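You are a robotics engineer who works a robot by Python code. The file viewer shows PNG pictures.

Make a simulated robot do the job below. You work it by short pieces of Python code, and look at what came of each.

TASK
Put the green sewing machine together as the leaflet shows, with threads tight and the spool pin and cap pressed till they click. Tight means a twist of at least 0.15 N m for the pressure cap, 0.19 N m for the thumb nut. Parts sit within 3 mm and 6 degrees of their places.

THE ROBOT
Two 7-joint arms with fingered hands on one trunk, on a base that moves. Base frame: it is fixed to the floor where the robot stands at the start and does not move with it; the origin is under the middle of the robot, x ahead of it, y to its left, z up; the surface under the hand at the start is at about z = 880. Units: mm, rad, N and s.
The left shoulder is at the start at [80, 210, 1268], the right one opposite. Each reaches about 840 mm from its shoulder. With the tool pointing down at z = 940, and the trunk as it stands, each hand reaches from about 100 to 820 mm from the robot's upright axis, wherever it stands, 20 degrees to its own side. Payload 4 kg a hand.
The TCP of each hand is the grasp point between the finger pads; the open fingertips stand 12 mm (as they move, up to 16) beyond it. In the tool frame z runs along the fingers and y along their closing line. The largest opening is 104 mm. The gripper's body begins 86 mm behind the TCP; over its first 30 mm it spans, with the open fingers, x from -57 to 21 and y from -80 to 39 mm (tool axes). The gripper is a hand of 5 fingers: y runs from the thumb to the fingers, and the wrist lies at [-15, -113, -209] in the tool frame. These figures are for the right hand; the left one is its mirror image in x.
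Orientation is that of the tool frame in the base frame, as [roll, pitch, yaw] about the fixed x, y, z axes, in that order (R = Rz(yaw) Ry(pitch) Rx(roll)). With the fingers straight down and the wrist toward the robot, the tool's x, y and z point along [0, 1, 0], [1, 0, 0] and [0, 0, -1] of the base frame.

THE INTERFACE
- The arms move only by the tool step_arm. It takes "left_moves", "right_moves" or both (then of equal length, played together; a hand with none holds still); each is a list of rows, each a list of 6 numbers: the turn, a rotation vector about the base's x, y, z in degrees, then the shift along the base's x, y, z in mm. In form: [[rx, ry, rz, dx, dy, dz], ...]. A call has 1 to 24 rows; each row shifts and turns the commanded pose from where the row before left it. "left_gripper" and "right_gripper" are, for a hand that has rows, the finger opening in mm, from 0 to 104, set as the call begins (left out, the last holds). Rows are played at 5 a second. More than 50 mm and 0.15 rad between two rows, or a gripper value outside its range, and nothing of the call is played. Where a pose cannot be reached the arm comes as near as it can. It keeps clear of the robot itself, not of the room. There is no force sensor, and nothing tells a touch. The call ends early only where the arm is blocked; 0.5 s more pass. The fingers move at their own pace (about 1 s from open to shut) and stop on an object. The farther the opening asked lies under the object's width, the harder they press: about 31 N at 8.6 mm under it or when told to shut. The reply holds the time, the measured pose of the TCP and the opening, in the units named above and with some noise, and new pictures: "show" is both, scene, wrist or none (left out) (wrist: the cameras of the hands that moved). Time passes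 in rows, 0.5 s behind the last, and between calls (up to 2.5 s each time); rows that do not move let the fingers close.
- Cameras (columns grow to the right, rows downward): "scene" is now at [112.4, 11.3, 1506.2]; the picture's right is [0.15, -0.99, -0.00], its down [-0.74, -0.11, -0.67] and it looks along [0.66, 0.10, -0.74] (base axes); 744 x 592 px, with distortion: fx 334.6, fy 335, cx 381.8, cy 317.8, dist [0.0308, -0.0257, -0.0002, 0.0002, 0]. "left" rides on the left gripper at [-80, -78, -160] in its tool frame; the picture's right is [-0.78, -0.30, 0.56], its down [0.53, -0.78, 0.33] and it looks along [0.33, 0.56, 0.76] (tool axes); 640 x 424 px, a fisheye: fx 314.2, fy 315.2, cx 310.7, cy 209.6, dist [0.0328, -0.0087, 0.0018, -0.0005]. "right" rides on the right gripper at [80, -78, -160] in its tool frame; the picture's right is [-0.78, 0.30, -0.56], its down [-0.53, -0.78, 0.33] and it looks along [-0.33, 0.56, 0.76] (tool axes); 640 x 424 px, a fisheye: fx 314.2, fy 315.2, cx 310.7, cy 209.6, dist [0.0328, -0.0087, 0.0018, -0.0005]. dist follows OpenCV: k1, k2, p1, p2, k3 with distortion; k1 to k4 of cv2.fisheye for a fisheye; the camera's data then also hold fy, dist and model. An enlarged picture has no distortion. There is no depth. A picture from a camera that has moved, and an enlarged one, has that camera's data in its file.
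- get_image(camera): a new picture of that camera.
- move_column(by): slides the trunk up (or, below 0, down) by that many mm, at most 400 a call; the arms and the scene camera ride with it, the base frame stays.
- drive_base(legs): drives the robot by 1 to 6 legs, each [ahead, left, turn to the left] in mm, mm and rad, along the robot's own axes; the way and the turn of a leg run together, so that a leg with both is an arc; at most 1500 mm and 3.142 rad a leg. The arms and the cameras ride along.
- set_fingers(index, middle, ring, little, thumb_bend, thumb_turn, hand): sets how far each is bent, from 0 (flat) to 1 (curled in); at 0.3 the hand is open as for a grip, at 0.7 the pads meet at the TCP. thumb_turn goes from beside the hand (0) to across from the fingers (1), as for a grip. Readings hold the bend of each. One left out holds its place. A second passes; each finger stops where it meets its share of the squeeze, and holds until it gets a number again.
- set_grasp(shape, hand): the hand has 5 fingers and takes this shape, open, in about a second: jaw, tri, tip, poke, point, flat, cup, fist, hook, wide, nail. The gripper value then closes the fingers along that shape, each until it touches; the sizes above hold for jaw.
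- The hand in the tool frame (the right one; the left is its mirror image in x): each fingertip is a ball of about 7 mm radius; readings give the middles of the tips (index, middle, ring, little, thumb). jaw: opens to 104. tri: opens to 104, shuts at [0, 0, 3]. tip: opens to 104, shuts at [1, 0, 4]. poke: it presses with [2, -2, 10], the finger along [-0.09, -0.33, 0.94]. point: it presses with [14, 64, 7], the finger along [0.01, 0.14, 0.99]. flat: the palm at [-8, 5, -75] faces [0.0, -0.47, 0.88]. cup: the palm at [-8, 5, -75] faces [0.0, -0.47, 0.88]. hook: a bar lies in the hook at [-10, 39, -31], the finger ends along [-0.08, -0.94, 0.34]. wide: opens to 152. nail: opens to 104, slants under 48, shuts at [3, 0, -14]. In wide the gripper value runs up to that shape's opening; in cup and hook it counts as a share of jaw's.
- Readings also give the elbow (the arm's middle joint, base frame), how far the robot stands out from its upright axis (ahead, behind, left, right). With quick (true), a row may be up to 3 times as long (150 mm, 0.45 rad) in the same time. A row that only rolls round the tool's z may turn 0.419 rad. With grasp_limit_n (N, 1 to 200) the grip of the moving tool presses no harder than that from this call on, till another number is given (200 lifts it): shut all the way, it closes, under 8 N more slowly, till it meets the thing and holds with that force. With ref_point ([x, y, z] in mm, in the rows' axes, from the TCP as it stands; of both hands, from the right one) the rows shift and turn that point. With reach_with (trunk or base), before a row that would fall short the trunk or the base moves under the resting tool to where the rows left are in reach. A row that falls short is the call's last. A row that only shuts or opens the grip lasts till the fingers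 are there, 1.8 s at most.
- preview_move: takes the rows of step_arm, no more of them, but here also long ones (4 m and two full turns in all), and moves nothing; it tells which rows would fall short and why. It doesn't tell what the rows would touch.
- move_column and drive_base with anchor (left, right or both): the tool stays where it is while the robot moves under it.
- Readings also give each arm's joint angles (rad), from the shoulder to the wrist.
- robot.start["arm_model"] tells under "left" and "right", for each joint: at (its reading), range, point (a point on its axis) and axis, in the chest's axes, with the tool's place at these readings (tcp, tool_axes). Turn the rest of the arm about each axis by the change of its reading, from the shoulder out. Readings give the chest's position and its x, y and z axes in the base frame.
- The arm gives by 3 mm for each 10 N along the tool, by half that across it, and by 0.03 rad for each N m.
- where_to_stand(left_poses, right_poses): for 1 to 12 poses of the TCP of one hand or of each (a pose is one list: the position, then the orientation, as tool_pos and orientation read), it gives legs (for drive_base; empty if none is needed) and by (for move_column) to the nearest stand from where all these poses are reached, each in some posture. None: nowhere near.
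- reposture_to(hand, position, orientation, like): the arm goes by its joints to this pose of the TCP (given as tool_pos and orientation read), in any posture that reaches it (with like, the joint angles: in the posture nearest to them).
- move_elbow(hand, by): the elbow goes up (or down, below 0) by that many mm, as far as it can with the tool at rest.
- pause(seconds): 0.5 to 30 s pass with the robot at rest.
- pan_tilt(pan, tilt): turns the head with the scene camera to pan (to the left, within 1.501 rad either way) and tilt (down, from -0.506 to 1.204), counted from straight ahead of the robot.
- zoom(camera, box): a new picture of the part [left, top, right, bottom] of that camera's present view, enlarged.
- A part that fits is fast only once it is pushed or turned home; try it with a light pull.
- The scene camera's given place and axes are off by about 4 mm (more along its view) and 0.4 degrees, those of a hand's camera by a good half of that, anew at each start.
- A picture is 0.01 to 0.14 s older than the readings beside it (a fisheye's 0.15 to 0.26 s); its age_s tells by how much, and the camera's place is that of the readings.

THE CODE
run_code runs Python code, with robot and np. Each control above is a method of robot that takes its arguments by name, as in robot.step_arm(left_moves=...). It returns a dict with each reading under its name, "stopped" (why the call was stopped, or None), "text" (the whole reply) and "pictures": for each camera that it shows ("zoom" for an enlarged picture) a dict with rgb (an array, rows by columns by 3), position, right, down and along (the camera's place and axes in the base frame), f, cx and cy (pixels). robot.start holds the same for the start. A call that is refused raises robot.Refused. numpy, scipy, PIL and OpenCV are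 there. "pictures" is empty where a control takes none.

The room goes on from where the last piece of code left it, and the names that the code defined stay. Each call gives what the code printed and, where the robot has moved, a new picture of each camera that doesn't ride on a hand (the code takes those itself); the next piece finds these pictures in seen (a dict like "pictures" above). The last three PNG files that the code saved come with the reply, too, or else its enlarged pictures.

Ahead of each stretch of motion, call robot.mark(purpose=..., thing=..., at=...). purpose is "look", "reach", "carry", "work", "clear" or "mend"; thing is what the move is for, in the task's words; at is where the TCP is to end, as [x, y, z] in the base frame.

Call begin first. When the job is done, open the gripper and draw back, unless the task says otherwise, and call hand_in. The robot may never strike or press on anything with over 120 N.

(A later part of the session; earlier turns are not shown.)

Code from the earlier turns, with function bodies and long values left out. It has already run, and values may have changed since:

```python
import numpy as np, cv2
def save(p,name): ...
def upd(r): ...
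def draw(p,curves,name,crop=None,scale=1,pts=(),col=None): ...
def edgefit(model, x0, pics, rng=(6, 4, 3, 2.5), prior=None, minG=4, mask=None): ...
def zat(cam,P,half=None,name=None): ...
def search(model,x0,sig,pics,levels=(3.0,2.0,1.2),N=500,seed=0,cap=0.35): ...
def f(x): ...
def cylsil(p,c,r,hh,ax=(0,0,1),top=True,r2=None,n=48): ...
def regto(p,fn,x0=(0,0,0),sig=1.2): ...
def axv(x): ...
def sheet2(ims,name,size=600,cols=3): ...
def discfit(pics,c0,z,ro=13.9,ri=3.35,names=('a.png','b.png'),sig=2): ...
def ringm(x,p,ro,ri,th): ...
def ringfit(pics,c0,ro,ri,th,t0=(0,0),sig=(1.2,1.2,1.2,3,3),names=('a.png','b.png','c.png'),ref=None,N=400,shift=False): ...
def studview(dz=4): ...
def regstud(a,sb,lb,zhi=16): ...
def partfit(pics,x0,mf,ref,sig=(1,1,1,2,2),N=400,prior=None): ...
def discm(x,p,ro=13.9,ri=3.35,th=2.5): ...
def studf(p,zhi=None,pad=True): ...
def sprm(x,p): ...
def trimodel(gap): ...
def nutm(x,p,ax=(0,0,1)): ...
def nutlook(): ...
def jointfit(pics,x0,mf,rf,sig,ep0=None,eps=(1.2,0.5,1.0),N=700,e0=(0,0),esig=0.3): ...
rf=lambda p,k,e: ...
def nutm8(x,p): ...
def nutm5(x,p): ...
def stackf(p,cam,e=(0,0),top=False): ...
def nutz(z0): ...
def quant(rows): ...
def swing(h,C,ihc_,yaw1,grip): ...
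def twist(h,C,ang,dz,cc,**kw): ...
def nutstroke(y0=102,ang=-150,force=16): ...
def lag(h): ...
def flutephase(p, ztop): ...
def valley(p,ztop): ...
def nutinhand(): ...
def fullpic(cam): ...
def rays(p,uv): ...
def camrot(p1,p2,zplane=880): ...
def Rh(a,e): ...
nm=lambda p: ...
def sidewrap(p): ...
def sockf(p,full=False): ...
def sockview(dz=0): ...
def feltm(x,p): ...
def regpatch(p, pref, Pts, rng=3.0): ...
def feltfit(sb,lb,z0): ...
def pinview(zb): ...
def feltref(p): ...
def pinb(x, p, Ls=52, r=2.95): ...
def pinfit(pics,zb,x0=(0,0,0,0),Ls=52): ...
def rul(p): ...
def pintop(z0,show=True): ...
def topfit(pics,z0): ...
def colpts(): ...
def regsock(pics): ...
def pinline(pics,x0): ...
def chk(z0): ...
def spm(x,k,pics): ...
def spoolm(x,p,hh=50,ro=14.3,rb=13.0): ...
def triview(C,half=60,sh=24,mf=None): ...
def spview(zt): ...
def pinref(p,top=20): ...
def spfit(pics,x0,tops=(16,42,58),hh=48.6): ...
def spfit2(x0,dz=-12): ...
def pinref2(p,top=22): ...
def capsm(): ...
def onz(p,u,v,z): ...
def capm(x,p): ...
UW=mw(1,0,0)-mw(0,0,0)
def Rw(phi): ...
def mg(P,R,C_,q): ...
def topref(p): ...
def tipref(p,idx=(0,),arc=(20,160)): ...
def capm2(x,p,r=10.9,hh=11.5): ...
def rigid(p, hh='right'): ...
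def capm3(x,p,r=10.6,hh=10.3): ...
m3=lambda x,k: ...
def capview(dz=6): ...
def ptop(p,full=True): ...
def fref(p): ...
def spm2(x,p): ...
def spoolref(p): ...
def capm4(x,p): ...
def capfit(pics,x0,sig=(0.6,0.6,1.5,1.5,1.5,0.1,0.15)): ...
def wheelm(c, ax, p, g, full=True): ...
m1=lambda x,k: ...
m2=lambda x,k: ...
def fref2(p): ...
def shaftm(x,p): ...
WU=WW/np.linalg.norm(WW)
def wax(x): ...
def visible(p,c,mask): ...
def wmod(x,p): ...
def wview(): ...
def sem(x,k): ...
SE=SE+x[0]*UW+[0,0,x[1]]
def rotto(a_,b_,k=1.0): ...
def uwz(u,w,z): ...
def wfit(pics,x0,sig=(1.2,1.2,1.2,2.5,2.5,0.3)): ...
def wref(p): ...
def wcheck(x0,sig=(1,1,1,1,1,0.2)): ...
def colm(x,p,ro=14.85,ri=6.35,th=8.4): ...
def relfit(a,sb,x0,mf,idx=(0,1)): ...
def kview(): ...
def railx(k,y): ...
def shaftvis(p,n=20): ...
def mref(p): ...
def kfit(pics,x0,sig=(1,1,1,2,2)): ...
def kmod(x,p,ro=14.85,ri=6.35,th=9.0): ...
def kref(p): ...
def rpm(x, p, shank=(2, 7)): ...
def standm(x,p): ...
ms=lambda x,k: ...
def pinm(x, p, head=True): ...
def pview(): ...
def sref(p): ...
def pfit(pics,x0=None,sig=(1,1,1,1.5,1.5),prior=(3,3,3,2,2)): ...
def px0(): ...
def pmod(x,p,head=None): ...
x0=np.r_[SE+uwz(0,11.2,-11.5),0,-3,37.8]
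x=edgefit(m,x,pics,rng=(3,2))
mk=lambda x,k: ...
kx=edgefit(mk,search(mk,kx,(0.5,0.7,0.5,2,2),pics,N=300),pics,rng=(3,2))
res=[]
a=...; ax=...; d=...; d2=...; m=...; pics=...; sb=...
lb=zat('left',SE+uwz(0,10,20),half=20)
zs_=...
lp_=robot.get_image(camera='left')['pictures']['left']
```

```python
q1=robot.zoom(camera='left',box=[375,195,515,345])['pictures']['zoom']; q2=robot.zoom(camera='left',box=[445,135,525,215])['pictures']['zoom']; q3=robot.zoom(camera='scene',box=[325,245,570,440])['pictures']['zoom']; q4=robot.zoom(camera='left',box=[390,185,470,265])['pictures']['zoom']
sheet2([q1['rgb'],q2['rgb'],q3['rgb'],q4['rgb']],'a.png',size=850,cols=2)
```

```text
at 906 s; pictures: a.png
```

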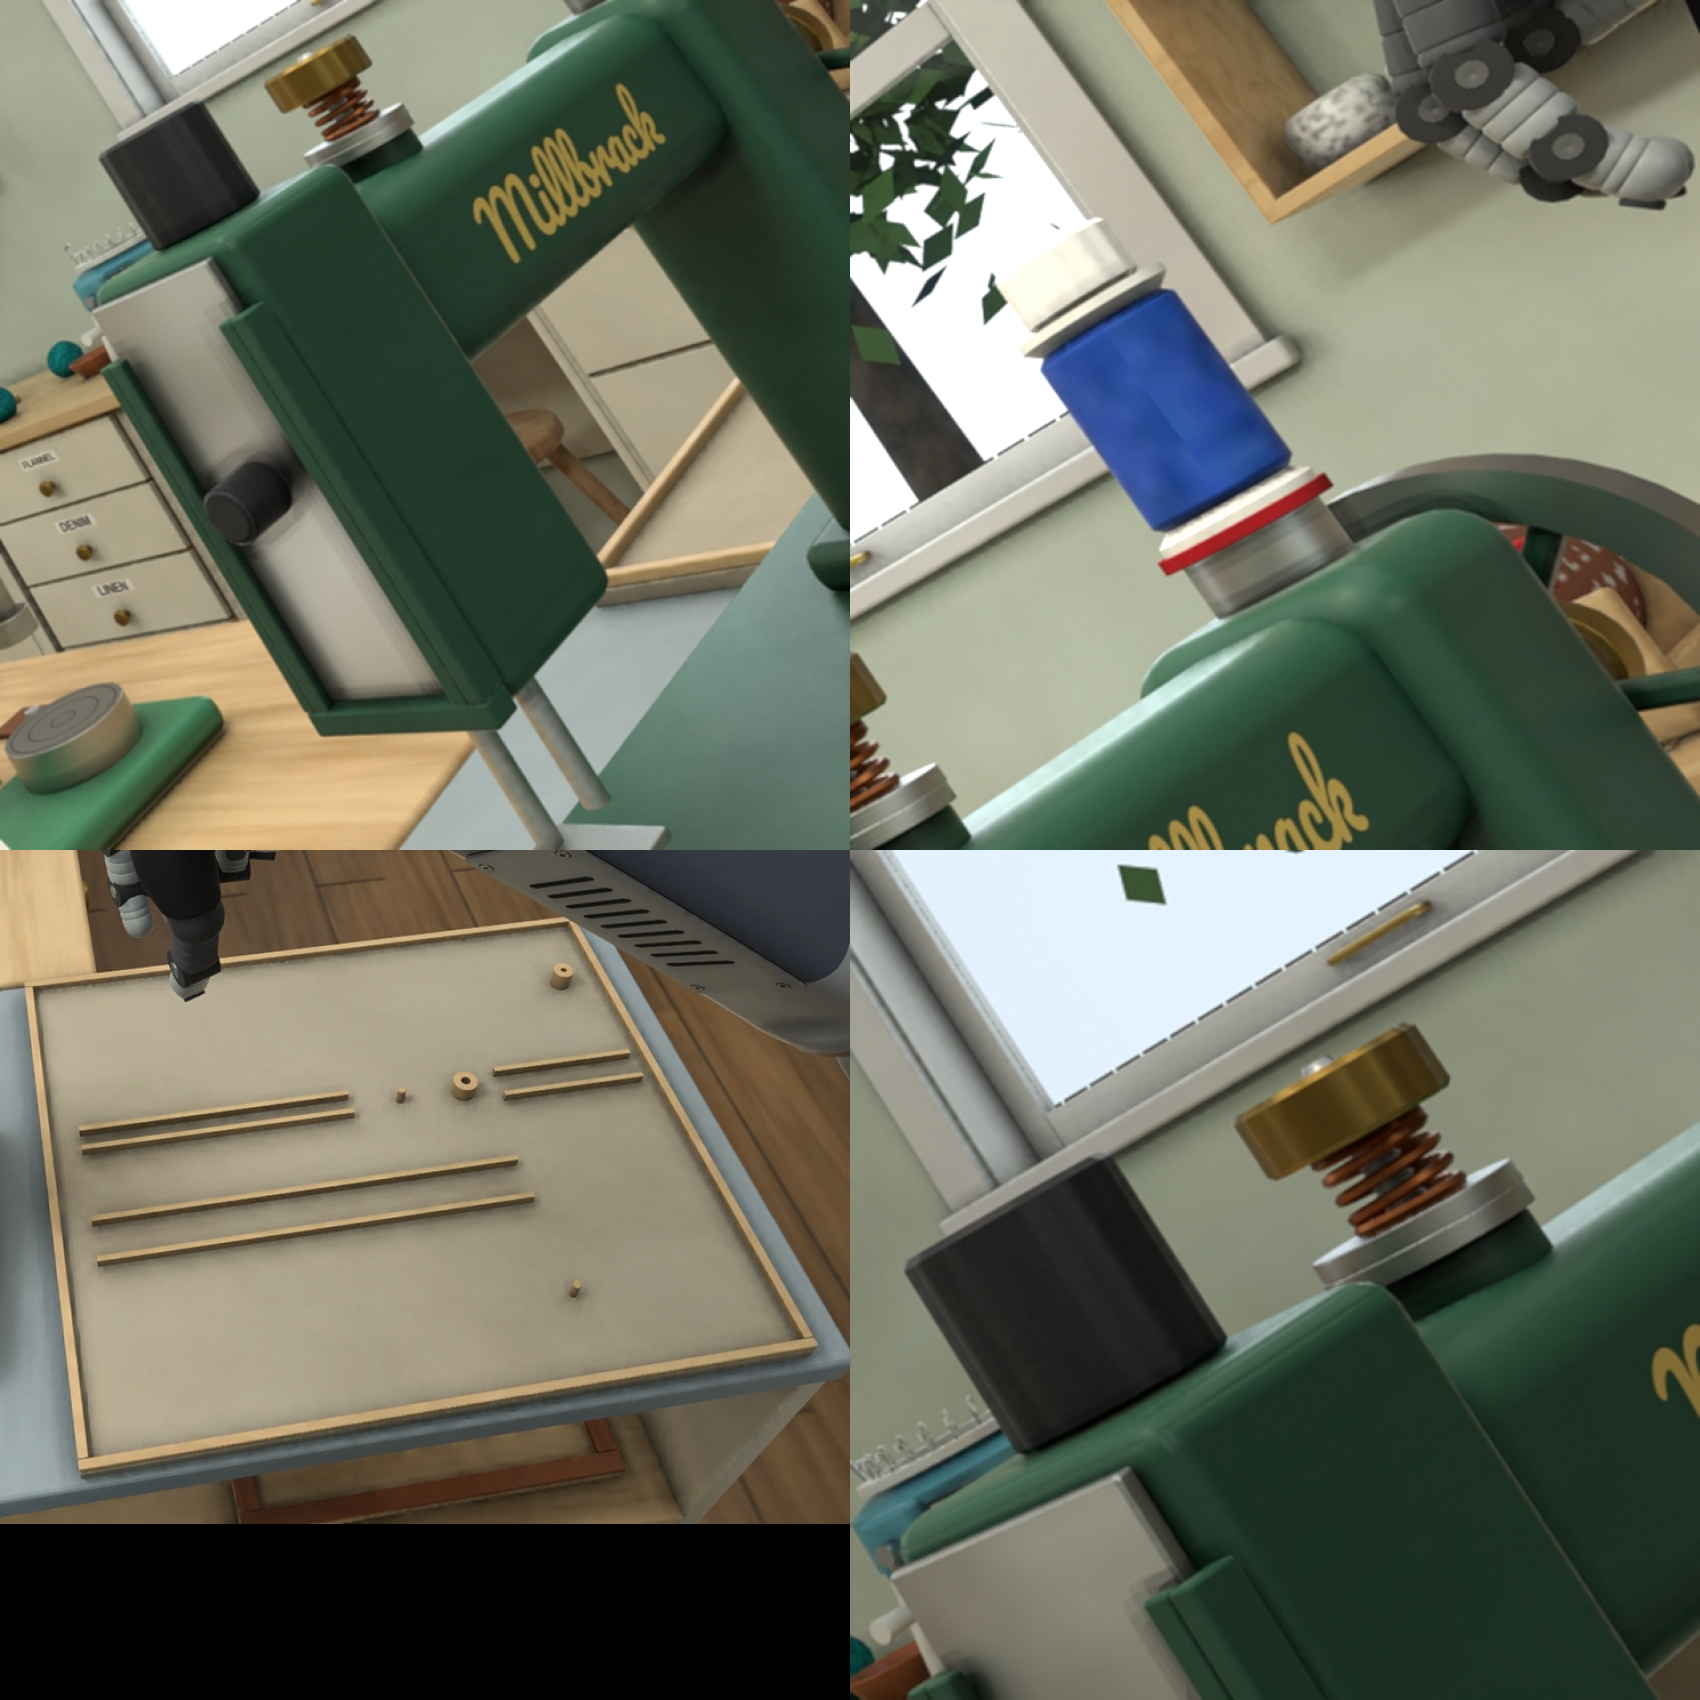

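```python
upd(robot.pause(seconds=4))
def plean(x,n=2):
    res=[]
    for i in range(n):
        a=zat('right',SE+uwz(0,10,10),half=42+4*i); sb=zat('scene',SE+uwz(0,12,8),half=20+3*i); pics=(a,sb)
        for p_,s_ in zip(pics,(1.0,0.4)): regto(p_,sref,sig=s_)
        m=lambda x,k:pmod(x,pics[k]); xx=edgefit(m,search(m,x,(0.6,0.6,0.6,2,2,0.3),pics,N=300),pics,rng=(3,2))
        ax=axv(xx[3:5]); d=xx[:3]-SE; d2=d-ax*d[2]/ax[2]
        res.append([np.degrees(ax@UW),np.degrees(ax@WU),np.degrees(np.arccos(ax[2])),d2@UW,d2@WU,d[2],xx[5]])
    print(np.round(res,2)); sheet2([draw(p_,m(xx,k),None) for k,p_ in enumerate(pics)],'a.png',size=800); return xx
x=plean(x)
```

```text
search [0.62 0.04] 62.0
fit [0.62 0.26] med res 0.18 n 63
search [ 0.52 -0.15] 80.2
fit [ 0.42 -0.  ] med res 0.41 n 93
search [ 655.56   80.39 1064.99   -1.34   -4.28   37.22] 222.3
fit [ 655.27   80.4  1065.3    -1.     -4.52   36.78] med res 0.53 n 243
search [0.78 0.19] 59.8
fit [0.75 0.34] med res 0.23 n 64
search [ 0.52 -0.16] 80.3
fit [ 0.42 -0.01] med res 0.38 n 93
search [ 655.07   80.39 1065.43   -1.56   -4.53   37.45] 223.2
fit [ 655.42   80.44 1065.1    -1.1    -4.58   36.89] med res 0.52 n 242
[[ -0.55  -4.59   4.63  -0.7   10.9  -10.83  36.78]
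 [ -0.63  -4.66   4.71  -0.58  10.92 -11.04  36.89]]
at 910 s; pictures: scene, a.png
```

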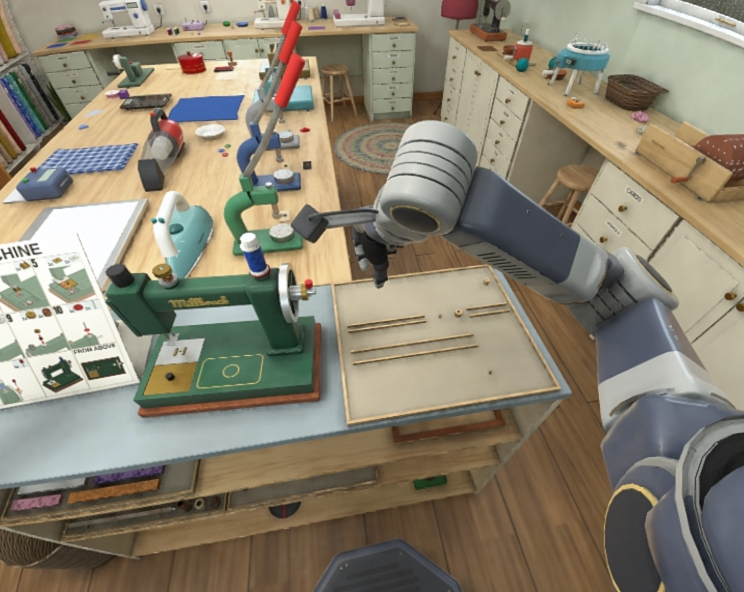

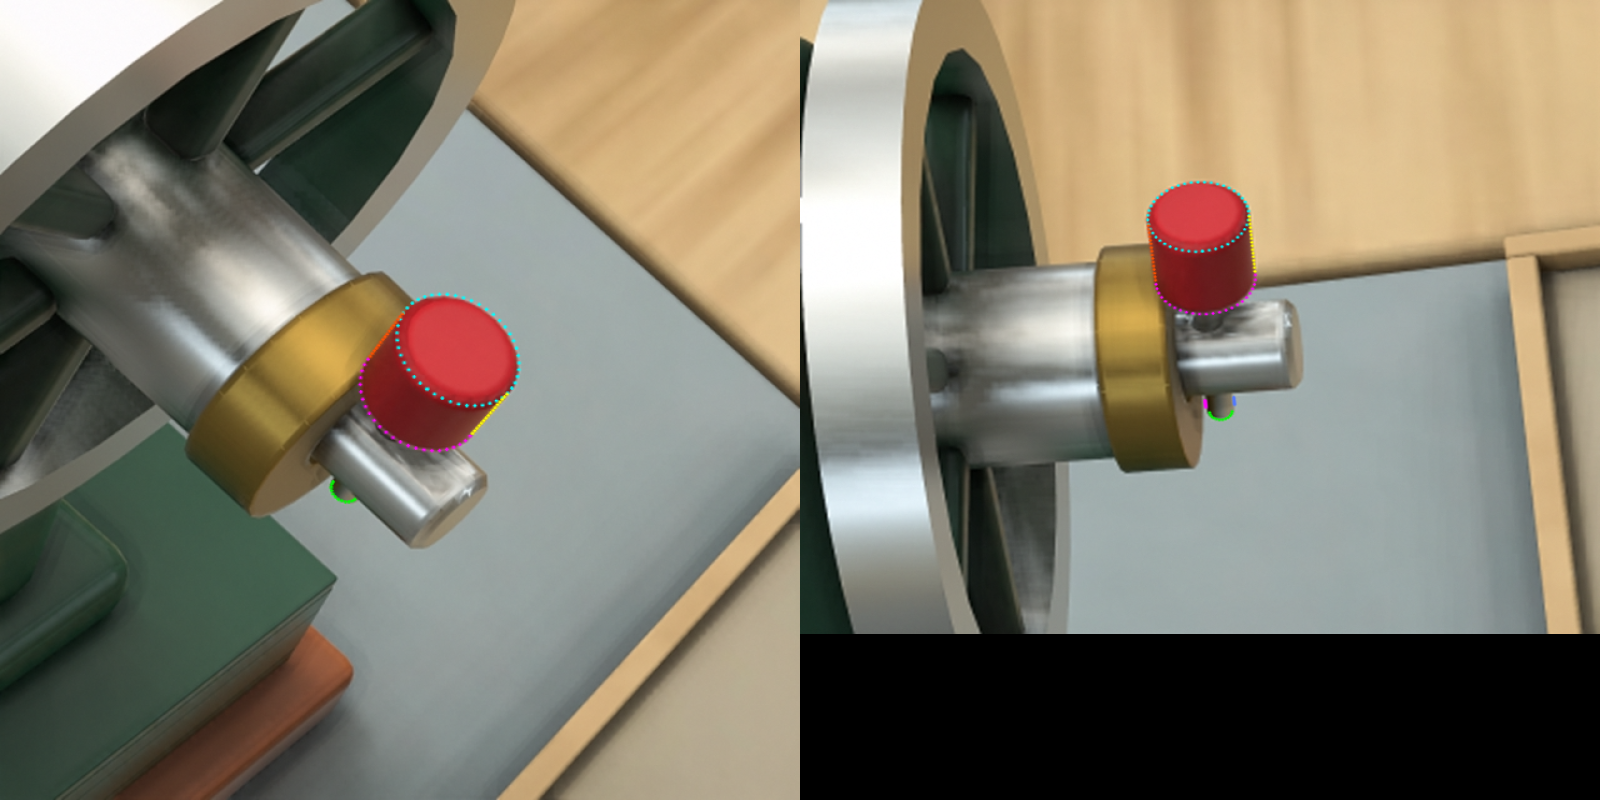

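Request:
hand_in()

```text
Handed in.
```

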